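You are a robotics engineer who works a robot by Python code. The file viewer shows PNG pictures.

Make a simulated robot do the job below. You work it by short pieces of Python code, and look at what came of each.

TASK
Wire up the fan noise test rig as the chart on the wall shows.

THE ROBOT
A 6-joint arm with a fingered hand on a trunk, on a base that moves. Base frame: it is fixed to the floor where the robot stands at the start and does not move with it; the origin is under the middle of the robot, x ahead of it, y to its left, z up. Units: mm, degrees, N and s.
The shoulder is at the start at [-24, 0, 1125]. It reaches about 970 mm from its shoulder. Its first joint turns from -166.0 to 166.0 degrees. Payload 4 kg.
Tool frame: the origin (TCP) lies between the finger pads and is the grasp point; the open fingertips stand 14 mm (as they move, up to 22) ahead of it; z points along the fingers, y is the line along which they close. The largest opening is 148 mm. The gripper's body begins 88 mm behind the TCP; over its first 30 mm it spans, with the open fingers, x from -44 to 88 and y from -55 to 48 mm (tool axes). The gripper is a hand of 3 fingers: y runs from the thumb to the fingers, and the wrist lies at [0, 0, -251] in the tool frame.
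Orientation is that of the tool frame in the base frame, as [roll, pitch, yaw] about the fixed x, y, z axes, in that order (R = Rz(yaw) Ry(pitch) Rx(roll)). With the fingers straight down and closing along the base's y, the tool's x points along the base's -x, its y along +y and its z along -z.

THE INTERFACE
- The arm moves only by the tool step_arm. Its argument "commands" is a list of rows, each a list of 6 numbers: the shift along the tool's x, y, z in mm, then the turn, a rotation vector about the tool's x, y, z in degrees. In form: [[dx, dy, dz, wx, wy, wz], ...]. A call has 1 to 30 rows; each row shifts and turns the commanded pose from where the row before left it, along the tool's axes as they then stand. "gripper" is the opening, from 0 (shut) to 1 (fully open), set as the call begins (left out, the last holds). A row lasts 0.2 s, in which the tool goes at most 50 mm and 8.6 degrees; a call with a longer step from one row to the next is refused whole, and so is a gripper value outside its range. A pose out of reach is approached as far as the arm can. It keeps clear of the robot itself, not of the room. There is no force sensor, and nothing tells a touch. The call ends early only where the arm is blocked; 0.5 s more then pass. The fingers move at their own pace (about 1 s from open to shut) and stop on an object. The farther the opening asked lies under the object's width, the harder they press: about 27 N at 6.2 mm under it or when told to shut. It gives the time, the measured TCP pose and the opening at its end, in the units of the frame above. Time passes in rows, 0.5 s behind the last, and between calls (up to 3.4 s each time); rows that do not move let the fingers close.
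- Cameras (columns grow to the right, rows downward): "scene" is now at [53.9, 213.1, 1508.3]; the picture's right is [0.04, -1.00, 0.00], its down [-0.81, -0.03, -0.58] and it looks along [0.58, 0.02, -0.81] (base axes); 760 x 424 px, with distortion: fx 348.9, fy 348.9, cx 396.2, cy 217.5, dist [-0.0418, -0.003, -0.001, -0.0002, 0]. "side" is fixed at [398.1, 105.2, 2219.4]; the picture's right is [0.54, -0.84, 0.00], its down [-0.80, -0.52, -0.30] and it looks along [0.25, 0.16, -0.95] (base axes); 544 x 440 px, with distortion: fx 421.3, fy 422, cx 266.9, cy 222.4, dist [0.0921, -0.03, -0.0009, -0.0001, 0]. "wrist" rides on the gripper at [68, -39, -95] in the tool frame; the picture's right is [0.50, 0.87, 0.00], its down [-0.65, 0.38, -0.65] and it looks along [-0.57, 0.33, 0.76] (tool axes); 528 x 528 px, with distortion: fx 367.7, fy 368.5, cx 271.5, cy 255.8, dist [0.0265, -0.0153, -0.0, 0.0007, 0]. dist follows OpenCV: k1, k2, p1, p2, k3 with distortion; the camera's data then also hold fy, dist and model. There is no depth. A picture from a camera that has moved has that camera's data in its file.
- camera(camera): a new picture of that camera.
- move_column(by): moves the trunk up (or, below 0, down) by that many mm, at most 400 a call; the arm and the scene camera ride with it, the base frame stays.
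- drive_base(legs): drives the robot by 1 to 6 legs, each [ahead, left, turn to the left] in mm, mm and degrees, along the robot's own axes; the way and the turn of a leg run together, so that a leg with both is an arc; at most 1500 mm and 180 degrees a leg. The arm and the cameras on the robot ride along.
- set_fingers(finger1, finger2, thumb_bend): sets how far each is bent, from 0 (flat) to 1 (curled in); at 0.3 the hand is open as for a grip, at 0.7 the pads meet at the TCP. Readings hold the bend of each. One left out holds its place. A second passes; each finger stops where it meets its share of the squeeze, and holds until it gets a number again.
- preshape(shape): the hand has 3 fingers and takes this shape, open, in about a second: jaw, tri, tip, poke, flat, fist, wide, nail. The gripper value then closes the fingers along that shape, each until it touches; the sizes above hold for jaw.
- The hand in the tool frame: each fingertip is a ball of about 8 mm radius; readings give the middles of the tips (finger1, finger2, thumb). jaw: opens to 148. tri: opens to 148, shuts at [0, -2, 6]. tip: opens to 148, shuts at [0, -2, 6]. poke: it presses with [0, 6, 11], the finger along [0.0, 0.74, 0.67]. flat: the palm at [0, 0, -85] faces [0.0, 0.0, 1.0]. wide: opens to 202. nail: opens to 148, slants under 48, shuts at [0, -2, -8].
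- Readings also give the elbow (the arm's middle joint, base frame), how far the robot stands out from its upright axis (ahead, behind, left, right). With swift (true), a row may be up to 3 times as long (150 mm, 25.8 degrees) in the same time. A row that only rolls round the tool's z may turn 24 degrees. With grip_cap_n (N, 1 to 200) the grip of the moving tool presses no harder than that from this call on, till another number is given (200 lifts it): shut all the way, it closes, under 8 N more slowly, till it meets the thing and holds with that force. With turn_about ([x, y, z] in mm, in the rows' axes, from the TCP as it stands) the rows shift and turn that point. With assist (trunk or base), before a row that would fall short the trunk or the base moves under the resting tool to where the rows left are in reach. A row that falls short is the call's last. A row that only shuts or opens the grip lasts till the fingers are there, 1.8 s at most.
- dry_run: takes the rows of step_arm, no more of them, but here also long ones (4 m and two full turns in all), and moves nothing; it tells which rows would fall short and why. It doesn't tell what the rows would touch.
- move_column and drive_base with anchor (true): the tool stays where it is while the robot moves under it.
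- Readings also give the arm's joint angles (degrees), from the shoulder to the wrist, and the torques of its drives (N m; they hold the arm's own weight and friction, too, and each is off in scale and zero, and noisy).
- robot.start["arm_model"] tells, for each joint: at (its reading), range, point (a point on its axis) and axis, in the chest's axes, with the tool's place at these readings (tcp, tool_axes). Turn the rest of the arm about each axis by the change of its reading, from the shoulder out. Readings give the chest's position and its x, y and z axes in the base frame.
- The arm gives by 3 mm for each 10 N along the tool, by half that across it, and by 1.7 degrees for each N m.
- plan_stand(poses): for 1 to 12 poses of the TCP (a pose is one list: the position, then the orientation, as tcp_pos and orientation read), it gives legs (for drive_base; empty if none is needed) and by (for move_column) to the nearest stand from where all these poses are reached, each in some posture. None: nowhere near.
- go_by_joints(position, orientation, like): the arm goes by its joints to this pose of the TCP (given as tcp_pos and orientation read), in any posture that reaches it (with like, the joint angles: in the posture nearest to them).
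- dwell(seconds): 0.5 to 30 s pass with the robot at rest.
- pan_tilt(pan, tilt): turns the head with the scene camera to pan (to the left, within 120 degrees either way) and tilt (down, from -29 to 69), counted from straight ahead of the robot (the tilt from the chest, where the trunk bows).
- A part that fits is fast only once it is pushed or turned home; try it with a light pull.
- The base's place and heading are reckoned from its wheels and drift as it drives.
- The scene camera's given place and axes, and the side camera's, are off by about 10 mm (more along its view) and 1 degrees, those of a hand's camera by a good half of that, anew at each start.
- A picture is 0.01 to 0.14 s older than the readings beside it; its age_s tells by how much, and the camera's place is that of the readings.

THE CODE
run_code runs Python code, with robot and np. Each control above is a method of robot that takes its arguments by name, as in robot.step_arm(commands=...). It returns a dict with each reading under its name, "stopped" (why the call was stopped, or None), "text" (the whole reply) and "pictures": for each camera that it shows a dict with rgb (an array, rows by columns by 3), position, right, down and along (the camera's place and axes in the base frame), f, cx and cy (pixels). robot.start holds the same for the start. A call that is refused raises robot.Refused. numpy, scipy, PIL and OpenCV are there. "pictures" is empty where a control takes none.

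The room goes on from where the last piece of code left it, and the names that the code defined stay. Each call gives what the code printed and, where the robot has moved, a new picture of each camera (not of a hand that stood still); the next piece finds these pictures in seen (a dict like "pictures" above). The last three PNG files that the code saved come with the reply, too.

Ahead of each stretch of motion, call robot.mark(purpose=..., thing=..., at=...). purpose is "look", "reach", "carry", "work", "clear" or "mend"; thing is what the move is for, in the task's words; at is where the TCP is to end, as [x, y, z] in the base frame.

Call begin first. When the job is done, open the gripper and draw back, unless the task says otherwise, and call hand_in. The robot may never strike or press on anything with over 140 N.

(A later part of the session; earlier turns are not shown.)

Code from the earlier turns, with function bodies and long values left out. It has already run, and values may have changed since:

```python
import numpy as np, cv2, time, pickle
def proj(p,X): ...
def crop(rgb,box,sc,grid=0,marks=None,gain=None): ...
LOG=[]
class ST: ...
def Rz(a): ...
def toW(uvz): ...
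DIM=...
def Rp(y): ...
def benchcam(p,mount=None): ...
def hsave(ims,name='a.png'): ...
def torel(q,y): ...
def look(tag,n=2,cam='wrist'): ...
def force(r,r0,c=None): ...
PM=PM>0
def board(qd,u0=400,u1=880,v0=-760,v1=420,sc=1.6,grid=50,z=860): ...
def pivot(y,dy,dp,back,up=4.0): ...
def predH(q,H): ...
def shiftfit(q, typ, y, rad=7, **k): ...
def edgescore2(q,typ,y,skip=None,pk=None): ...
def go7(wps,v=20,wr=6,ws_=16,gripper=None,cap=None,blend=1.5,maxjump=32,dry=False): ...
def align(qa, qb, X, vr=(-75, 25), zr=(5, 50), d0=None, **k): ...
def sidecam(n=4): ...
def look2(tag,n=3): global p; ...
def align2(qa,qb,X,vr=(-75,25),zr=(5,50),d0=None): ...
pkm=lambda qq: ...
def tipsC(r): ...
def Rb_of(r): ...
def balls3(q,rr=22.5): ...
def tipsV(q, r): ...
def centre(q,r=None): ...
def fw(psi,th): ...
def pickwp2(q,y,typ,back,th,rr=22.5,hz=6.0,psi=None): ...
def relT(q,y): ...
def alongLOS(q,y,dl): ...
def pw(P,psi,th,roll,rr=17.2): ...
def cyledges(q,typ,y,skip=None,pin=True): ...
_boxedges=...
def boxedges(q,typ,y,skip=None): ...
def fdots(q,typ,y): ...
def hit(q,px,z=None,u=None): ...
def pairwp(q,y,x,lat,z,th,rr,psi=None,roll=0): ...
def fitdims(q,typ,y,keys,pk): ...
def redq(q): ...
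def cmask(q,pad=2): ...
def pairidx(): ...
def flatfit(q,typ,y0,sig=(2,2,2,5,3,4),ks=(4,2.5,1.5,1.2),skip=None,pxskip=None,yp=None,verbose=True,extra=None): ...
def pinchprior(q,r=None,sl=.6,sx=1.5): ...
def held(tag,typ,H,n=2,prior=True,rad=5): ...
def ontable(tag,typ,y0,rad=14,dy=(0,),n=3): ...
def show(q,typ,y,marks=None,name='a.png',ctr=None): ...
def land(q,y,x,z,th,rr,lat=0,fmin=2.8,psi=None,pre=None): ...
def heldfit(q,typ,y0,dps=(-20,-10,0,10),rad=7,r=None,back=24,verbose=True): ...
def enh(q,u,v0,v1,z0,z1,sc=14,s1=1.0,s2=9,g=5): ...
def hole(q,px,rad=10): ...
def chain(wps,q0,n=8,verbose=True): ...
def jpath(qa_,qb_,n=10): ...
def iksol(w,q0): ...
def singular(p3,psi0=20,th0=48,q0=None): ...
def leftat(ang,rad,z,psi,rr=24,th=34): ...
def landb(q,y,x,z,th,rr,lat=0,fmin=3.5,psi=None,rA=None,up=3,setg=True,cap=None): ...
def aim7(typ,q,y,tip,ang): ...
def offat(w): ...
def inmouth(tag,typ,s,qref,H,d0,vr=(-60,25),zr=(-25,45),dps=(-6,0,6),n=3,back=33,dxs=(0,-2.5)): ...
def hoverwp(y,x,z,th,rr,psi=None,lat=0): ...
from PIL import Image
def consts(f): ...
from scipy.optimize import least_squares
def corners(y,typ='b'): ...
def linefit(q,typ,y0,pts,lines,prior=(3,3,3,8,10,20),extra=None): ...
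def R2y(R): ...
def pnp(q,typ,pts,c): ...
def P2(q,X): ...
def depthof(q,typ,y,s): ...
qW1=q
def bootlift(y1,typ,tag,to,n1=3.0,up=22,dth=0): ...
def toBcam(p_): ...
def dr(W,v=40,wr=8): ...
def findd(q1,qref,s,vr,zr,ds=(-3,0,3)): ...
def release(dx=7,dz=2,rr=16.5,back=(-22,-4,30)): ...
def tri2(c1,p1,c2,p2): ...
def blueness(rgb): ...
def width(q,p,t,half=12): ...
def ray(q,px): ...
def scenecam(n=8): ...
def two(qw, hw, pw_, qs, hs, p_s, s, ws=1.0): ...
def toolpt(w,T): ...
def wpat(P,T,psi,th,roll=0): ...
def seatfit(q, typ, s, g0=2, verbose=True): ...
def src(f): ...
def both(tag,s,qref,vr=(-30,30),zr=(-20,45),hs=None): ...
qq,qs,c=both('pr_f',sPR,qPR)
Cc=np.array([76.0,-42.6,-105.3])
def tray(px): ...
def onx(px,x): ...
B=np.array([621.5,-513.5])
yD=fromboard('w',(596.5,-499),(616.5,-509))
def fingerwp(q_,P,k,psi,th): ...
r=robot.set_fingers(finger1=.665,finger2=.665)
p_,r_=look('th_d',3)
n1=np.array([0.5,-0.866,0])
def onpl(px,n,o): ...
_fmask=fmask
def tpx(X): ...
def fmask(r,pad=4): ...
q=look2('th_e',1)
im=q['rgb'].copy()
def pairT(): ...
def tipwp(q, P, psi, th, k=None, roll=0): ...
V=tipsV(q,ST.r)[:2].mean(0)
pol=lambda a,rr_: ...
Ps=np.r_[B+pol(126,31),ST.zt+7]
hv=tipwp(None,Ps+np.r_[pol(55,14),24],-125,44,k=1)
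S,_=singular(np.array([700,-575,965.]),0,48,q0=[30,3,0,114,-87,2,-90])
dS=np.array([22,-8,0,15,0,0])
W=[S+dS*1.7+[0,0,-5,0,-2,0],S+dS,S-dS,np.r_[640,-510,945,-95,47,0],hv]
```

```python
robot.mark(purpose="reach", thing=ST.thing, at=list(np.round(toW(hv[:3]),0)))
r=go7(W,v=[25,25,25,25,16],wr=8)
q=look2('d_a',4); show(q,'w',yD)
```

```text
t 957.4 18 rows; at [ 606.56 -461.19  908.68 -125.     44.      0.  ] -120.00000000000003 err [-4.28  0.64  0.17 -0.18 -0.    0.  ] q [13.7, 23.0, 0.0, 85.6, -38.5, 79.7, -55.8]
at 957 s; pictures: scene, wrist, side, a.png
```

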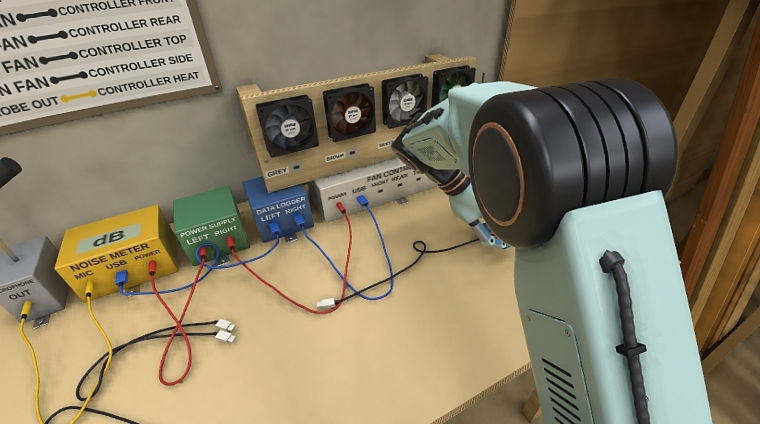

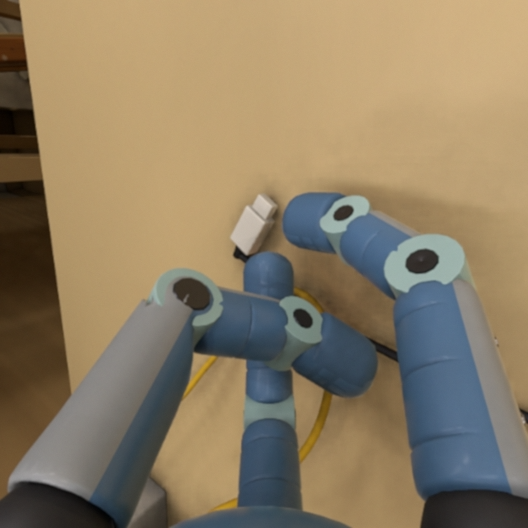

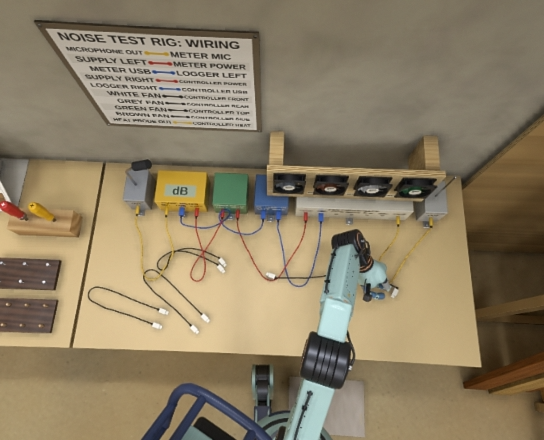

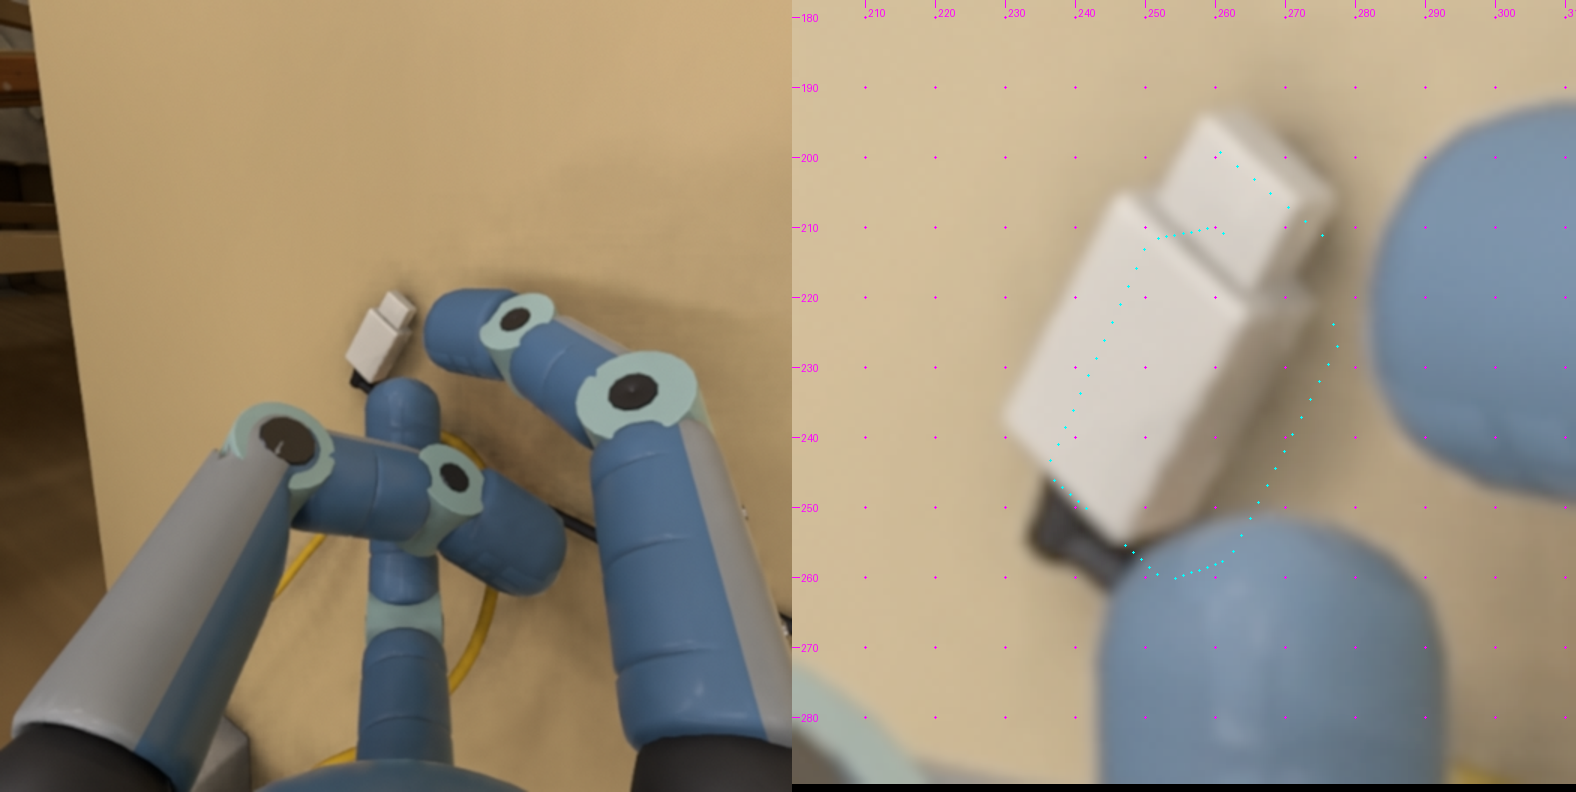

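```python
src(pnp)
hsave([crop(q['rgb'],(222,186,286,266),11,grid=5,gain=1.6),crop(qW1['rgb'],(352,112,448,196),10,grid=5,gain=1.6)],'a.png')
```

```text
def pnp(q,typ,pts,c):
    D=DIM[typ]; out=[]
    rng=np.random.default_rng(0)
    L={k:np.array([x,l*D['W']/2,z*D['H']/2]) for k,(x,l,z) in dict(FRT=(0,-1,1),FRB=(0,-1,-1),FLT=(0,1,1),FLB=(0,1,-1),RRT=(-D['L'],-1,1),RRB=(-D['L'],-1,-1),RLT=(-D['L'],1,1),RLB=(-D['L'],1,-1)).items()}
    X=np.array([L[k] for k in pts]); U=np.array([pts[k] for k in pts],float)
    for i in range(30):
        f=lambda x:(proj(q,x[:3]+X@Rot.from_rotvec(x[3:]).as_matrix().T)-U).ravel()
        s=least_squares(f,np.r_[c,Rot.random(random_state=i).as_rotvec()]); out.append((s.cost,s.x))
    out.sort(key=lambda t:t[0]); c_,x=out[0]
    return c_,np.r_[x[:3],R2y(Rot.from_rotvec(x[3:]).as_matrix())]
at 957 s; pictures: a.png
```

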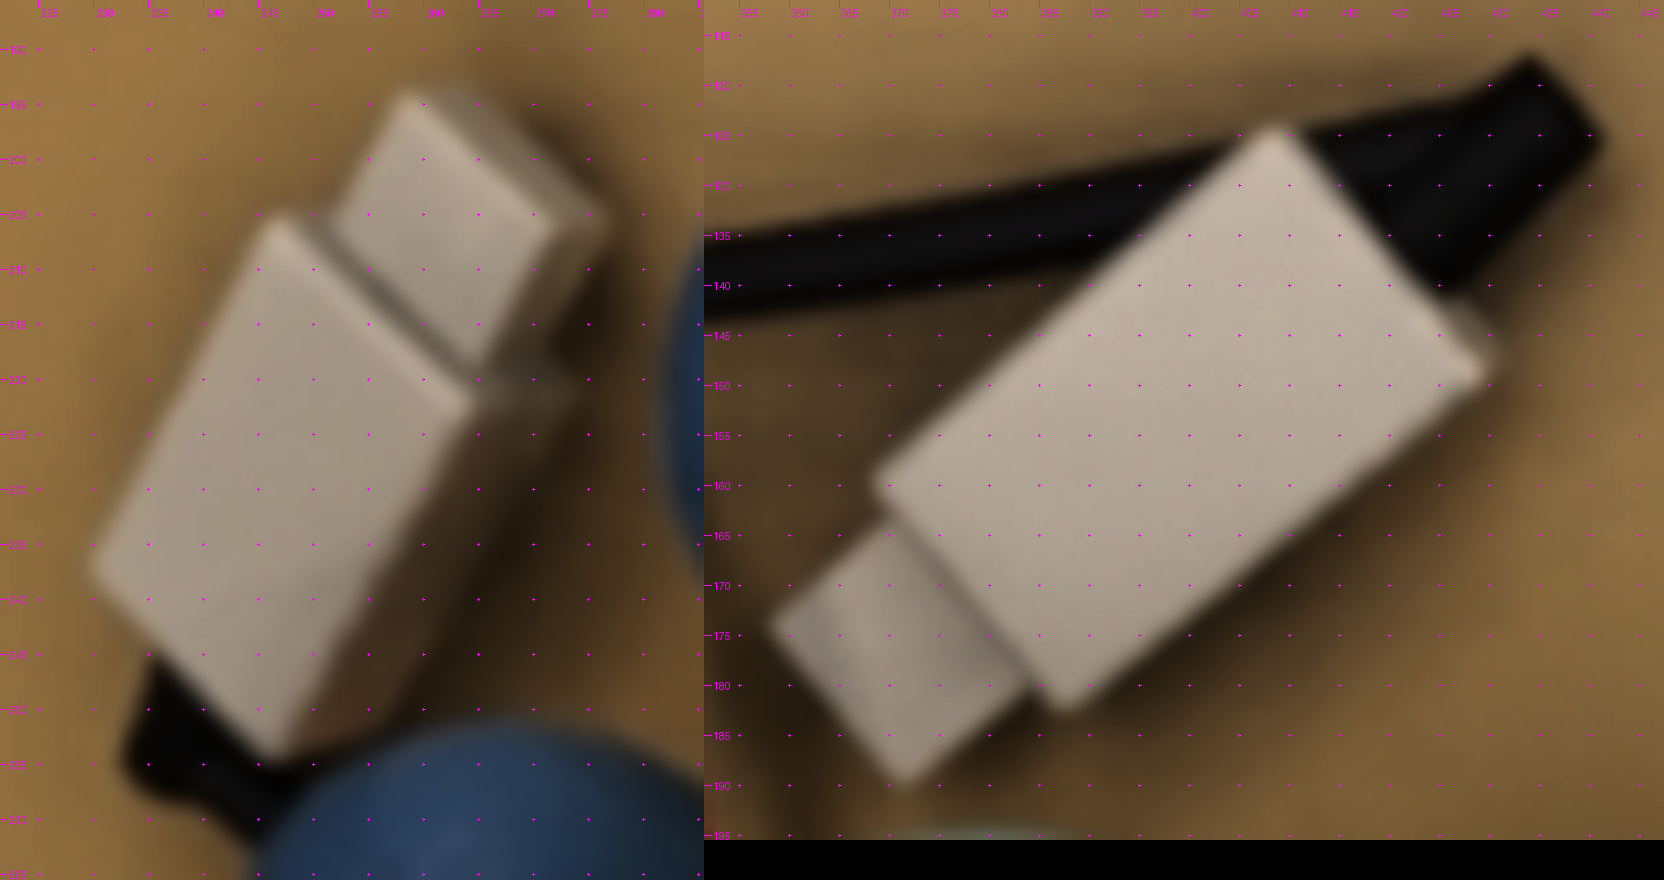

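```python
def wcorn(d):
    L,W,H,Lp,Wp,Hp=d
    o={}
    for a,x in (('F',0),('R',-L)):
        for b,l in (('L',1),('R',-1)):
            for c,z in (('T',1),('B',-1)): o[a+b+c]=np.array([x,l*W/2,z*H/2])
    for a,x in (('T',Lp),('N',0)):
        for b,l in (('L',1),('R',-1)):
            for c,z in (('T',1),('B',-1)): o[a+b+c]=np.array([x,l*Wp/2,z*Hp/2])
    return o
ob1=dict(FLT=(246.3,204.3),FRT=(265.3,222.0),RRT=(246.3,255.8),RLT=(229.0,237.3),FRB=(274.7,220.7),TLT=(258.3,193.0),TRT=(272.0,205.8),TRB=(277.8,205.0),NRT=(264.7,219.7),NLT=(251.3,206.3))
ob2=dict(FLT=(387.3,183.5),FRT=(367.8,159.7),RRT=(408.7,123.0),RLT=(430.3,149.3),TLT=(371.3,190.7),TRT=(357.3,174.0))
a_=hit(qW1,(377.5,171.6),z=865.6); b_=hit(qW1,(419.5,136),z=865.6); y2=np.r_[a_[:2],861.6,np.degrees(np.arctan2(*(a_-b_)[[1,0]])),0,0]; print(y2,np.linalg.norm(a_-b_))
def fres(x):
    d=x[:6]; C=wcorn(d); out=[]
    for q_,ob,y_ in ((q,ob1,x[6:12]),(qW1,ob2,x[12:18])):
        X=np.array([C[k] for k in ob])@Rp(y_).T+y_[:3]; out+=list((proj(q_,X)-np.array(list(ob.values()))).ravel()/.4)
        allz=(np.array(list(C.values()))@Rp(y_).T+y_[:3])[:,2].min(); out.append((allz-ST.zt)/1.5)
    out+=[x[16]/4,x[17]/6]
    return out
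o=least_squares(fres,np.r_[21.6,13.7,8,8,10,5,yD,y2]); print(o.x[:6],o.x[6:12],o.x[12:],np.round(o.fun,1))
```

```text
[ 622.31 -102.22  861.6    -0.11    0.      0.  ] 21.93841375196584
[21.95 14.06  7.68  8.18 10.13  4.49] [ 594.26 -501.39  862.12  149.87   -1.18   -1.06] [ 622.47 -102.4   861.08   -0.52   -0.02   -0.73] [ 0.5 -0.3 -0.2  0.8 -0.3 -0.7  0.2  0.9  0.  -0.5  0.  -0.2  0.5  0.3 -0.1  0.3 -0.3 -0.8 -0.4  0.2  0.4  0.2 -0.  -0.8 -0.9 -0.1  0.4  0.3 -0.  -0.1  0.4  0.5  0.2 -0.3 -0.  -0.1]
at 957 s; pictures: none, as the robot has not moved
```

```python
DIM['w'].update(L=21.9,W=13.9,H=7.7,Lp=8.1,Wp=10.0,Hp=4.5,rr=0.8)
y=flatfit(q,'w',o.x[6:12],sig=(2,2,1,3,.5,1),ks=(2,1.5,1.2),pxskip=cmask(q)); zt=y[2]-3.85; B=(y[:3]-29.6*Rp(y)[:,0])[:2]; print(B,zt)
for rl in (18,-18):
    w=tipwp(q,[600,-490,870],-125,44,k=0,roll=rl); print(rl,[np.round(toolpt(w,t_),1) for t_ in np.array(ST.r['fingertips'])[:2]])
rl=18 if toolpt(tipwp(q,[600,-490,870],-125,44,k=0,roll=18),ST.r['fingertips'][1])[2]>toolpt(tipwp(q,[600,-490,870],-125,44,k=0,roll=-18),ST.r['fingertips'][1])[2] else -18
zz=zt+8.6
W=[tipwp(q,np.r_[B+pol(116,31),zz+7],-127,44,k=0,roll=rl),tipwp(q,np.r_[B+pol(119,30),zz],-127,44,k=0,roll=rl)]+[tipwp(q,np.r_[B+pol(a,28.5),zz],-127+(a-120)*.06,44,k=0,roll=rl) for a in (135,155,175,195,213)]
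W+=[tipwp(q,np.r_[B+pol(203,27),zz+7],-121,44,k=0,roll=rl*.6),tipwp(q,np.r_[B+pol(240,1),zz+12],-120,44)]
go7(W,v=5,wr=5,dry=True)
robot.mark(purpose="work", thing=ST.thing, at=list(np.round(toW(W[-3][:3]),0)))
r=go7(W,v=[8,4,5,5,5,5,5,6,7],wr=5,blend=.8); rA=r
q=look2('d_b',4); y0=np.r_[B+pol(238,29.6),y[2],238-360,0,0]; show(q,'w',y0)
```

```text
flat [ 593.96 -500.35  863.6   149.55   -1.15   -1.01] +- [0.24 0.63 0.71 0.63 0.48 0.9 ] n 47 med 0.16
[ 619.47 -515.35] 859.7521522415059
18 [array([ 604.5, -485.5,  874.2]), array([ 624.1, -500.4,  881.4])]
-18 [array([ 606.8, -487.1,  874. ]), array([ 626. , -501.8,  865.4])]
dry 24 0.0 6.0 [[14, 23, 86, -39, 79, -54], [14, 22, 90, -44, 72, -45], [14, 21, 93, -48, 68, -35], [15, 21, 95, -50, 65, -36], [16, 20, 97, -51, 62, -37], [18, 20, 97, -52, 60, -39], [19, 22, 91, -47, 65, -50], [18, 25, 84, -42, 72, -59]] [ 17.  27.   0.  81. -41.  75. -63.]
t 962.1 21 rows; at [ 625.88 -508.81  899.81 -120.     44.      0.  ] -120.00000000000003 err [-2.7   0.46 -0.86  0.02  0.1  -0.1 ] q [17.5, 26.5, 0.0, 81.5, -41.0, 74.9, -62.5]
at 962 s; pictures: scene, wrist, side, a.png
```

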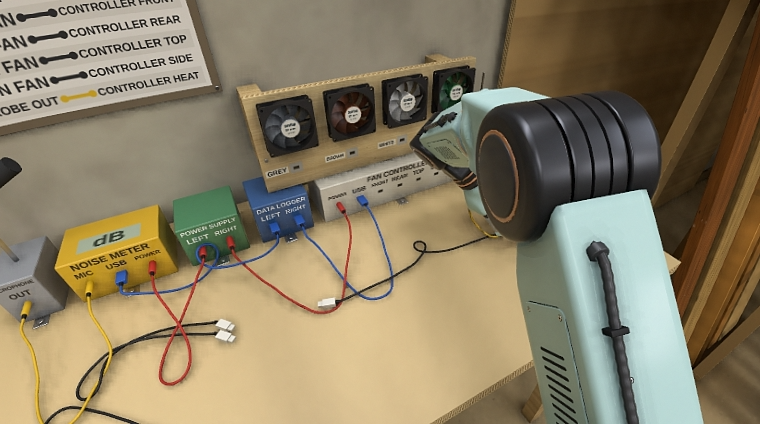

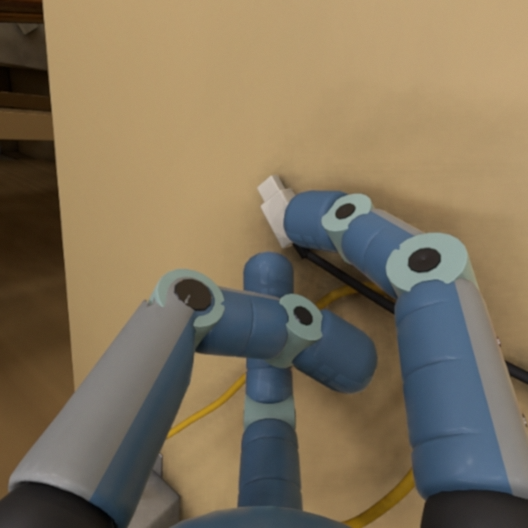

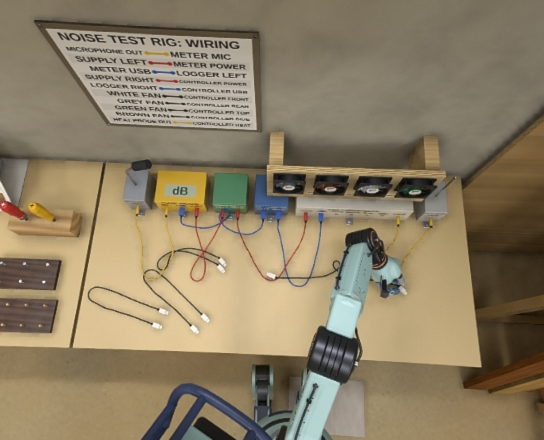

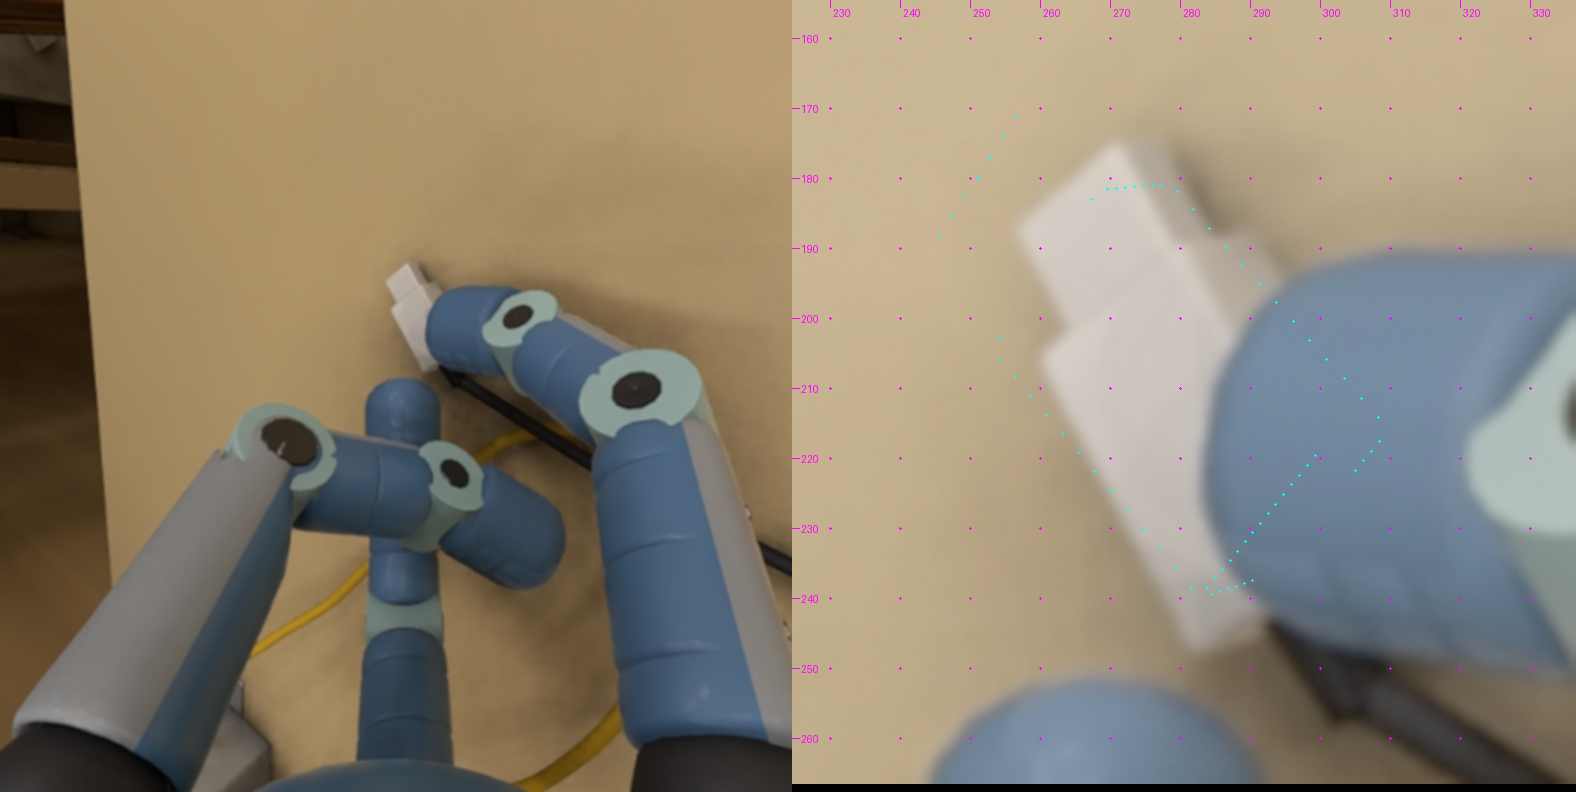

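```python
_boxedges_prev=boxedges; _fdots_prev=fdots
def rayhit(P,d,lo,hi):
    with np.errstate(divide='ignore',invalid='ignore'):
        t1=(lo-P)/d; t2=(hi-P)/d
    return max(np.minimum(t1,t2).max(),0.05)<np.maximum(t1,t2).min()
def wedges(q,y,skip=None):
    D=DIM['w']; R=Rp(y); c=(q['position']-y[:3])@R; out=[]
    bx_=[(np.array([-D['L'],-D['W']/2,-D['H']/2]),np.array([0,D['W']/2,D['H']/2]),D['rr']),(np.array([-1,-D['Wp']/2,-D['Hp']/2]),np.array([D['Lp'],D['Wp']/2,D['Hp']/2]),D.get('rt',.4))]
    boot=(np.array([-D['L']-40,-3.6,-3.6]),np.array([-D['L'],3.6,3.6]))
    for ib,(lo0,hi0,r) in enumerate(bx_):
        lo=lo0+r; hi=hi0-r; ol,oh,_=bx_[1-ib]
        for ax in range(3):
            a,b=[i for i in range(3) if i!=ax]
            for sa in(-1,1):
                for sb in(-1,1):
                    P=np.zeros(3); P[a]=hi[a] if sa>0 else lo[a]; P[b]=hi[b] if sb>0 else lo[b]
                    va=sa*(c[a]-P[a])>0; vb=sb*(c[b]-P[b])>0
                    if not(va or vb): continue
                    if ib==1 and ax!=0 and sa<0: continue
                    if va and vb and not (D.get('crease',True) and ax==0): continue
                    l0=lo[ax]+.4 if not(ib==1 and ax==0) else 1.0
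                    for t in np.linspace(l0,hi[ax]-.4,max(2,int((hi[ax]-l0)/(1.3 if ax==0 and ib==0 else .8)))):
                        X=P.copy(); X[ax]=t; e=np.eye(3)[ax]; o=np.zeros(3); o[a]=sa; o[b]=sb
                        if va and vb: nn=o/2**.5
                        else: nn=np.cross(e,c-X); nn/=np.linalg.norm(nn); nn*=np.sign(nn@o)
                        Xs=X+r*nn; d=c-Xs; d/=np.linalg.norm(d)
                        if rayhit(Xs,d,ol-.35,oh+.35) or rayhit(Xs,d,*boot): continue
                        if not(va and vb) and (rayhit(Xs,-d,ol-.35,oh+.35)): continue
                        if skip is not None and skip(Xs): continue
                        out.append((Xs,e,0))
    return out
def boxedges(q,typ,y,skip=None): return wedges(q,y,skip) if typ=='w' else _boxedges_prev(q,typ,y,skip)
def fdots(q,typ,y):
    if typ!='w': return _fdots_prev(q,typ,y)
    return proj(q,np.array([e[0] for e in wedges(q,y)])@Rp(y).T+y[:3])
y0=np.r_[hit(q,(271,197),z=zt+7.7)[:2],zt+3.85,-128,0,0]; best=None
for dy in (-8,-4,0,4):
    y=shiftfit(q,'w',pivot(y0,dy,0,0),rad=6,sig=(3,3,1.5,6,.7,1),pxskip=cmask(q),verbose=False); sc=edgescore2(q,'w',y,None,cmask(q))
    if best is None or sc>best[0]: best=(sc,y)
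y=flatfit(q,'w',best[1],sig=(3,3,3,6,.7,1),ks=(1.5,1.2),pxskip=cmask(q)); relT(q,y); show(q,'w',y)
```

```text
flat [ 604.85 -536.19  862.07 -136.96   -0.54    1.3 ] +- [0.15 0.42 0.57 0.61 0.7  0.72] n 65 med 0.09
tips in plug frame [[-18.5, -17.7, 16.0], [-26.3, 8.1, 16.0], [-66.8, -17.3, 34.6]]
at 962 s; pictures: a.png
```

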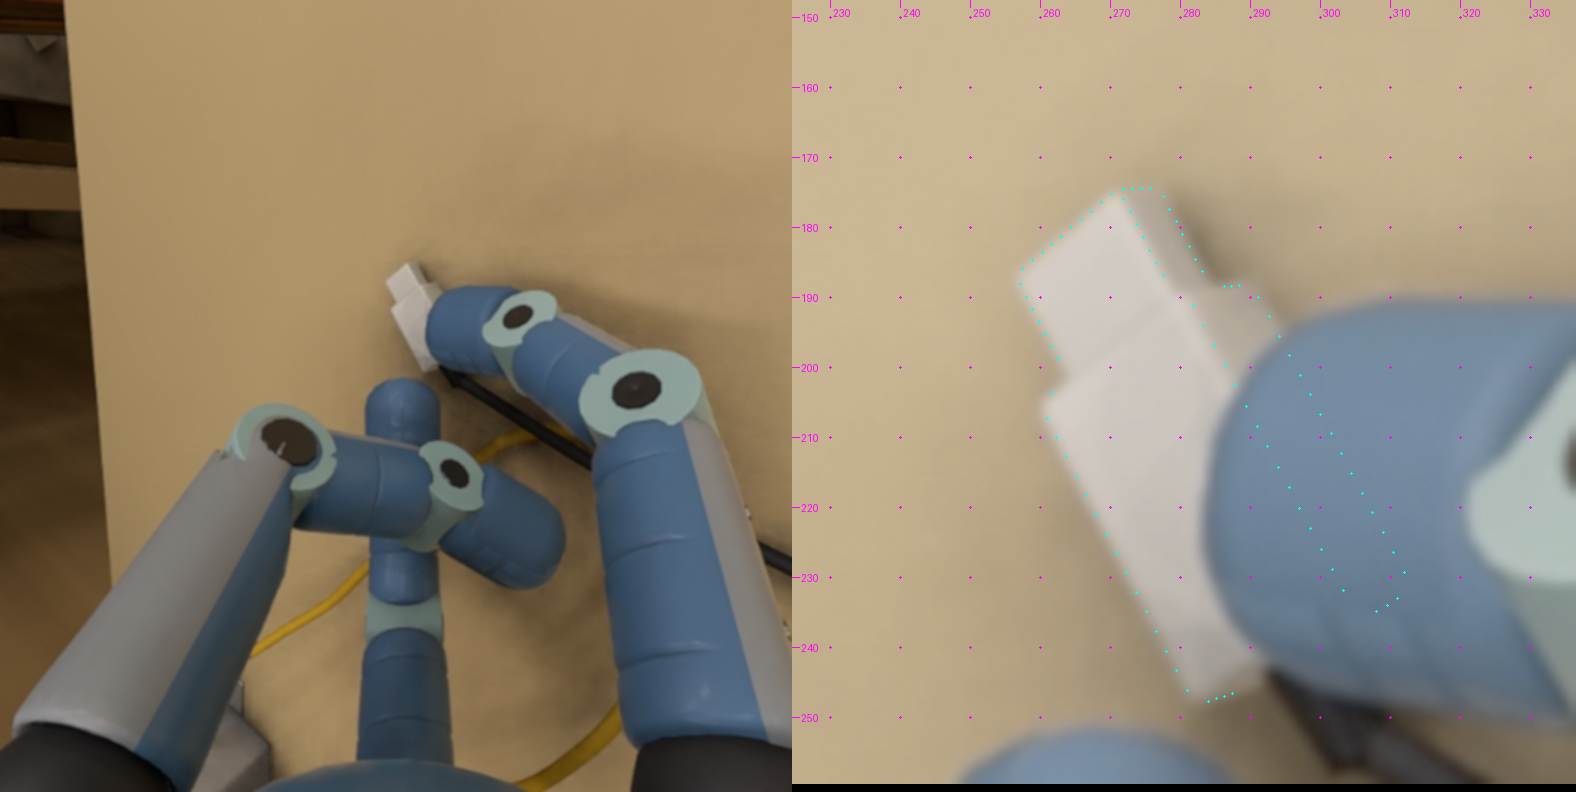

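```python
def pairP(y,x,z,lat=0): return y[:3]+Rz(y[3])@[x,lat,0]+[0,0,z]
def landw(q,y,x=-29.5,z=2.0,th=44,fmin=4.0,lat=0,psi=None,up=5):
    psi=y[3] if psi is None else psi
    w5=tipwp(q,pairP(y,x,z,lat),psi,th); robot.mark(purpose='reach',thing=ST.thing,at=list(np.round(toW(w5[:3]),0)))
    r=go7([w5+[0,0,up+3,0,0,0]],v=6,wr=5); rA=r
    q1=look2('lw',3); y1=shiftfit(q1,'w',y,rad=5,sig=(3,3,2,5,.7,1),pxskip=cmask(q1),verbose=False); relT(q1,y1)
    w5=tipwp(q1,pairP(y1,x,z,lat),psi+(y1[3]-y[3]),th)
    r=go7([w5],v=3.5); F=force(r,rA)[0]; print(F,np.array(r['fingertips'])[:2].ravel())
    for k in range(4):
        if F[2]<-fmin: break
        r=go7([ST.w+[0,0,-1.3,0,0,0]],v=4); F=force(r,rA)[0]; print(F,np.array(r['fingertips'])[:2].ravel())
    q2=look2('lw2',3); y2=shiftfit(q2,'w',y1,rad=4,sig=(3,3,2,5,.7,1),pxskip=cmask(q2)); relT(q2,y2)
    return q2,y2,rA
q,y1,rA=landw(q,y,z=2.5); show(q,'w',y1)
```

```text
t 963.3 5 rows; at [ 636.93 -509.62  894.22 -136.96   44.      0.  ] -120.00000000000003 err [-2.1  -0.7  -0.47  0.08  0.   -0.2 ] q [18.9, 36.3, 0.0, 64.3, -34.4, 90.1, -56.9]
tips in plug frame [[-30.6, -12.6, 11.6], [-30.4, 14.4, 11.1], [-75.8, 1.9, 28.9]]
t 964.4 4 rows; at [ 636.01 -509.84  884.81 -136.74   44.     -0.  ] -120.00000000000003 err [-2.01 -0.11  1.25 -0.14 -0.1  -0.2 ] q [18.8, 36.7, 0.0, 64.8, -34.5, 89.3, -56.3]
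[ 0.13 -0.21 -0.37] [ 13.9   8.3   6.5 -13.1   7.7   6.1]
t 965.3 2 rows; at [ 636.01 -509.84  883.51 -136.74   44.     -0.  ] -120.00000000000003 err [-2.7   0.31  0.15 -0.14 -0.1  -0.1 ] q [18.8, 36.8, 0.0, 64.9, -34.5, 89.1, -56.1]
[ 0.11 -0.02 -1.3 ] [ 14.    7.4   5.7 -13.1   7.7   6.1]
t 966.2 2 rows; at [ 636.01 -509.84  882.21 -136.74   44.     -0.  ] -120.00000000000003 err [-2.67  0.17  1.45 -0.14 -0.1  -0.1 ] q [18.8, 36.8, 0.0, 65.0, -34.5, 89.0, -56.1]
[-0.34 -0.5  -3.93] [ 12.9   6.7   5.  -13.1   7.7   6.1]
t 966.8 2 rows; at [ 636.01 -509.84  880.91 -136.74   44.     -0.  ] -120.00000000000003 err [-2.61 -0.91  1.65 -0.14 -0.1  -0.1 ] q [18.8, 36.8, 0.0, 65.0, -34.5, 88.9, -56.0]
[-0.23 -0.81 -7.19] [ 13.    7.3   5.2 -13.1   7.3   5.1]
flat [ 605.68 -534.63  862.35 -138.33   -1.86    2.52] +- [0.06 0.49 0.54 0.65 0.9  0.52] n 81 med 0.13
tips in plug frame [[-28.6, -13.0, 1.8], [-29.4, 13.0, 0.7], [-76.5, -1.3, 17.0]]
at 967 s; pictures: scene, wrist, side, a.png
```

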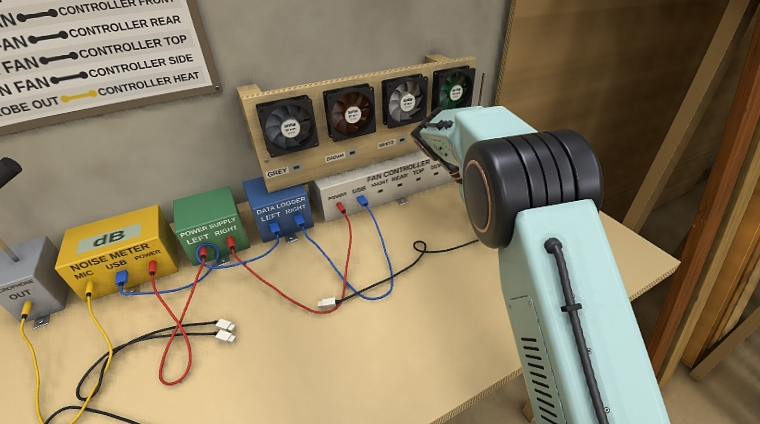

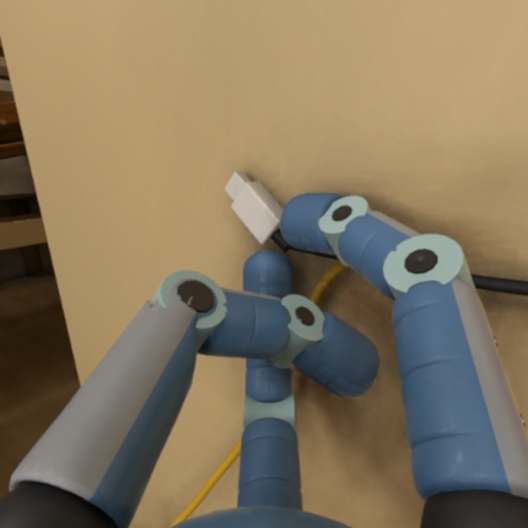

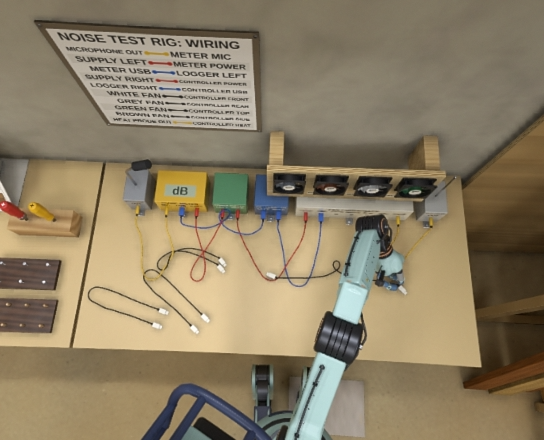

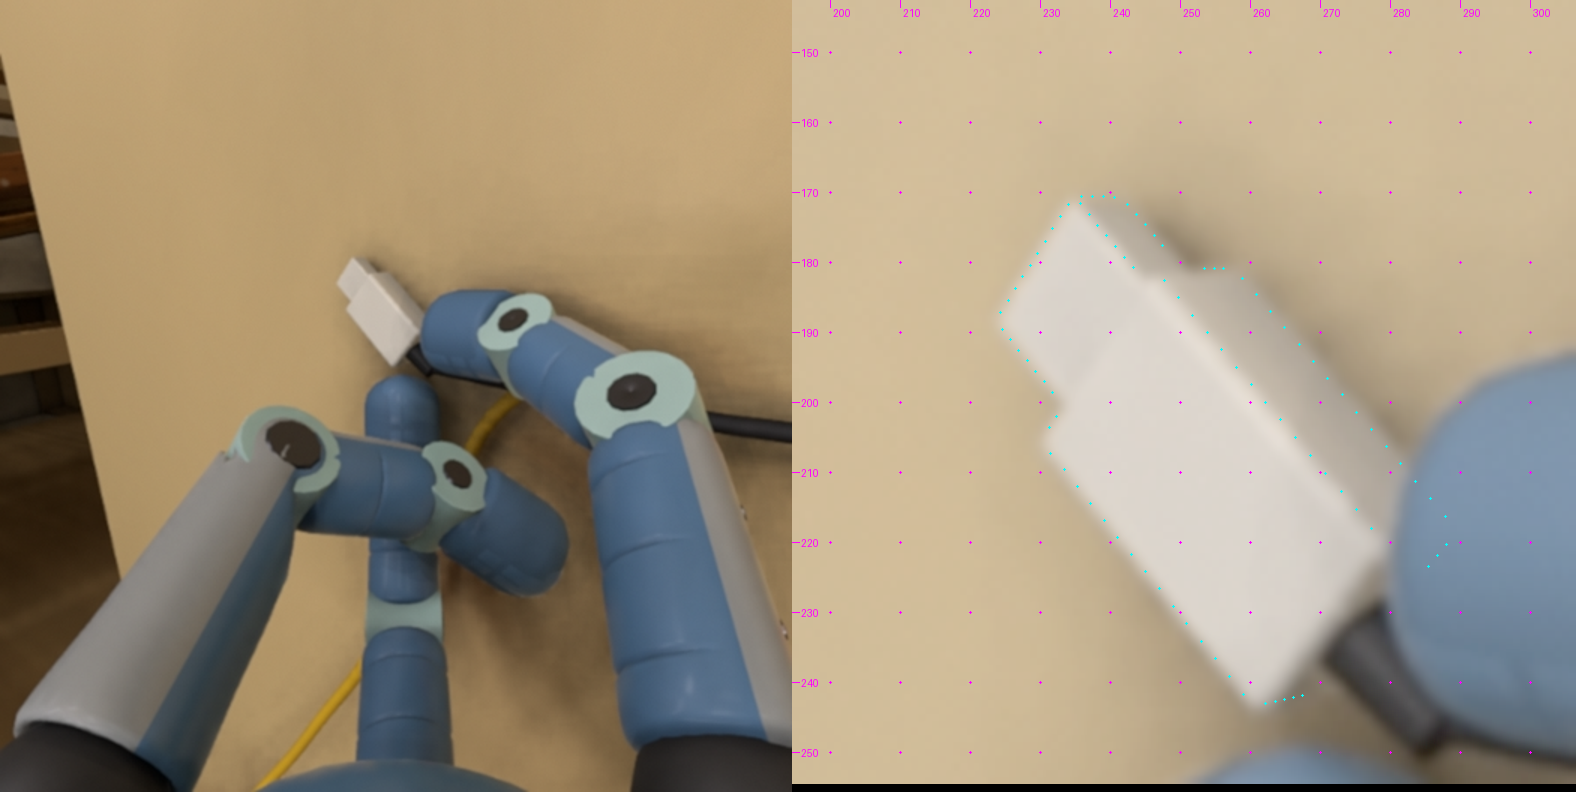

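```python
sG=np.array([891,-519,988.3])
H=torel(q,y1)
r=bootlift(y1,'w','d',sG+[-40,0,15],n1=3.0,up=22)
q=look2('d_c',3); y=heldfit(q,'w',predH(q,H),dps=(-20,-10,0,10),rad=7,back=27); print(y); show(q,'w',y)
```

```text
[[7.1, 1.8, 1.4], [-7.4, 2.5, 1.1], [-0.3, 26.7, -41.2]]
t 969.1 5 rows; at [ 636.01 -509.84  883.91 -136.74   44.     -0.  ] -120.00000000000003 err [-2.35  0.68 -0.45 -0.14 -0.1  -0.2 ] q [18.8, 36.8, 0.0, 65.1, -34.5, 88.9, -56.1]
[[7.2, 2.0, 0.9], [-7.4, 2.5, 1.1], [0.1, 27.7, -40.8]]
t 970.3 5 rows; at [ 636.01 -509.84  888.91 -136.74   44.     -0.  ] -120.00000000000003 err [-1.9  -0.52  0.85 -0.14 -0.1  -0.2 ] q [18.9, 36.5, 0.0, 64.7, -34.5, 89.5, -56.5]
[[6.7, 1.6, 0.9], [-7.4, 2.5, 1.1], [0.1, 27.7, -40.8]]
t 971.8 5 rows; at [ 636.01 -509.84  902.91 -136.74   44.     -0.  ] -120.00000000000003 err [-2.9  -1.2  -0.85 -0.04 -0.1  -0.2 ] q [19.1, 35.7, 0.0, 63.8, -34.5, 90.8, -57.6]
[[6.7, 1.6, 0.9], [-7.4, 2.5, 1.1], [0.1, 27.7, -40.8]]
flat [ 604.17 -536.3   890.   -138.17    3.61    0.27] +- [0.09 0.68 0.66 0.95 1.41 0.62] n 79 med 0.04
score 34.1 [[-28.5, -5.1, 2.3], [-29.4, 9.0, 1.4], [-75.5, 0.4, 17.2]] th_eff 40.4
[ 604.17 -536.3   890.   -138.17    3.61    0.27]
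at 972 s; pictures: scene, wrist, side, a.png
```

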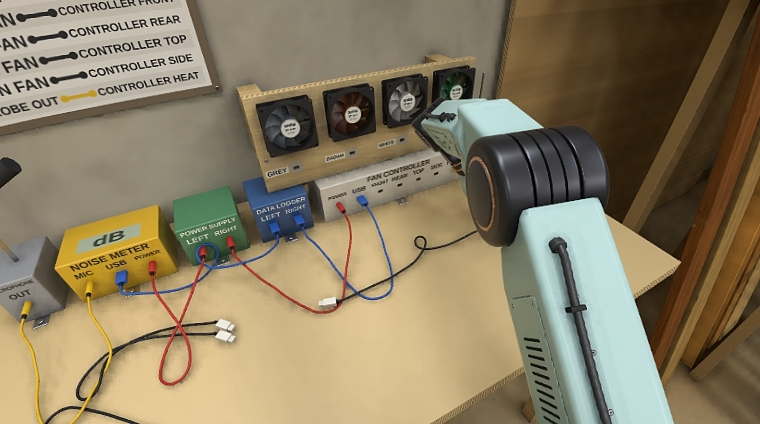

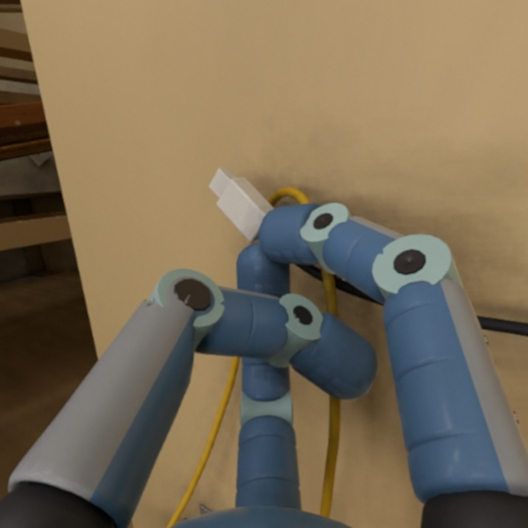

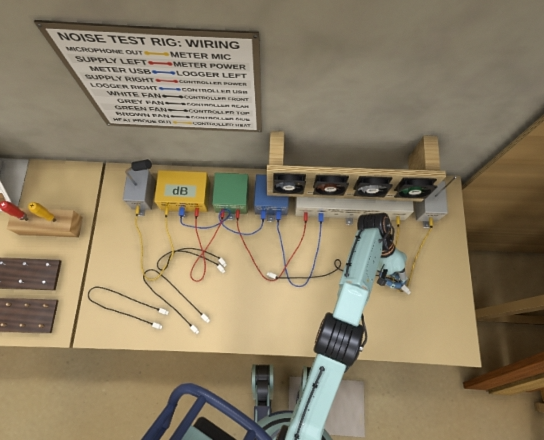

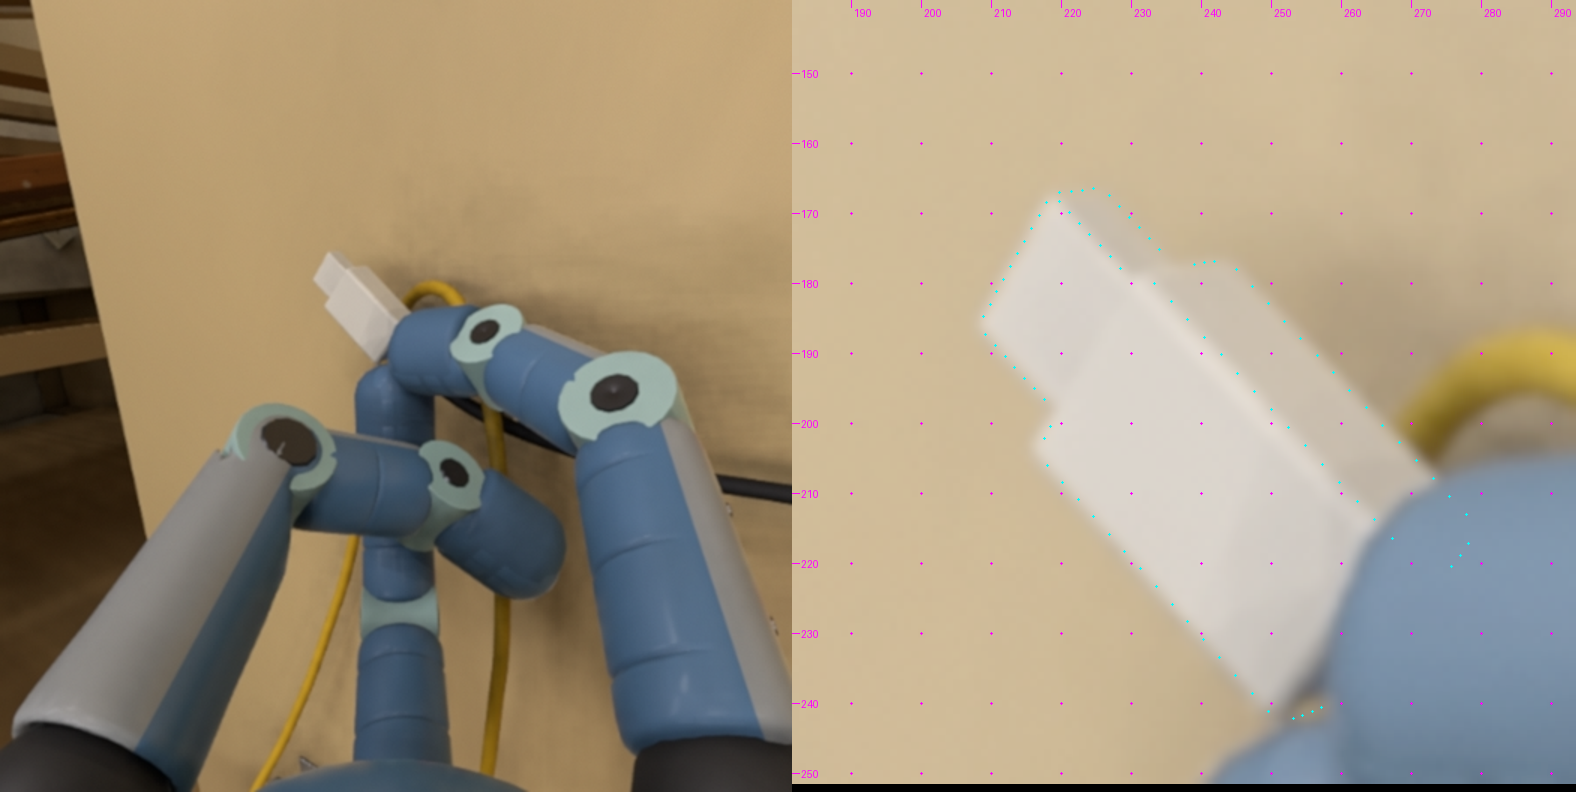

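```python
print(tipsV(q,ST.r)[:2], q['position'], ST.r['fingertips'])
L_=[l for l in LOG if l['tag']=='lw2'][-1]; q2=benchcam(L_['pics']['wrist']); print(tipsV(q2,L_['r'])[:2], q2['position'])
for sg in (0.3,3):
    yy=flatfit(q,'w',y,sig=(6,6,6,8,10,6),ks=(1.5,1.2),pxskip=cmask(q),extra=pinchprior(q,sl=sg)); relT(q,yy); print(edgescore2(q,'w',yy,None,cmask(q)))
hsave([crop(q['rgb'],(195,150,335,290),7,grid=10,gain=.9)],'a.png')
qd=sidecam(6); hsave([board(qd,520,760,-640,-400,4,20)],'b.png')
```

```text
[[ 622.05 -513.4   890.44]
 [ 632.08 -523.33  889.62]] [ 605.31 -434.56  997.85] [[6.7, 1.6, 0.9], [-7.4, 2.5, 1.1], [0.1, 27.7, -40.8]]
[[ 618.32 -505.84  864.51]
 [ 636.21 -524.84  864.53]] [ 605.08 -432.2   978.84]
flat [ 604.14 -536.89  889.4  -138.97    4.6     0.76] +- [0.09 0.71 0.69 0.99 1.47 0.65] n 79 med 0.16
tips in plug frame [[-28.8, -5.9, 3.4], [-29.9, 8.1, 2.5], [-75.6, -0.9, 19.1]]
33.871506
flat [ 604.17 -536.05  890.28 -137.16    2.27    0.21] +- [0.09 0.66 0.64 0.93 1.38 0.61] n 80 med 0.08
tips in plug frame [[-28.5, -4.4, 1.3], [-29.1, 9.6, 0.5], [-75.7, 1.9, 15.1]]
34.15818
at 972 s; pictures: a.png, b.png
```

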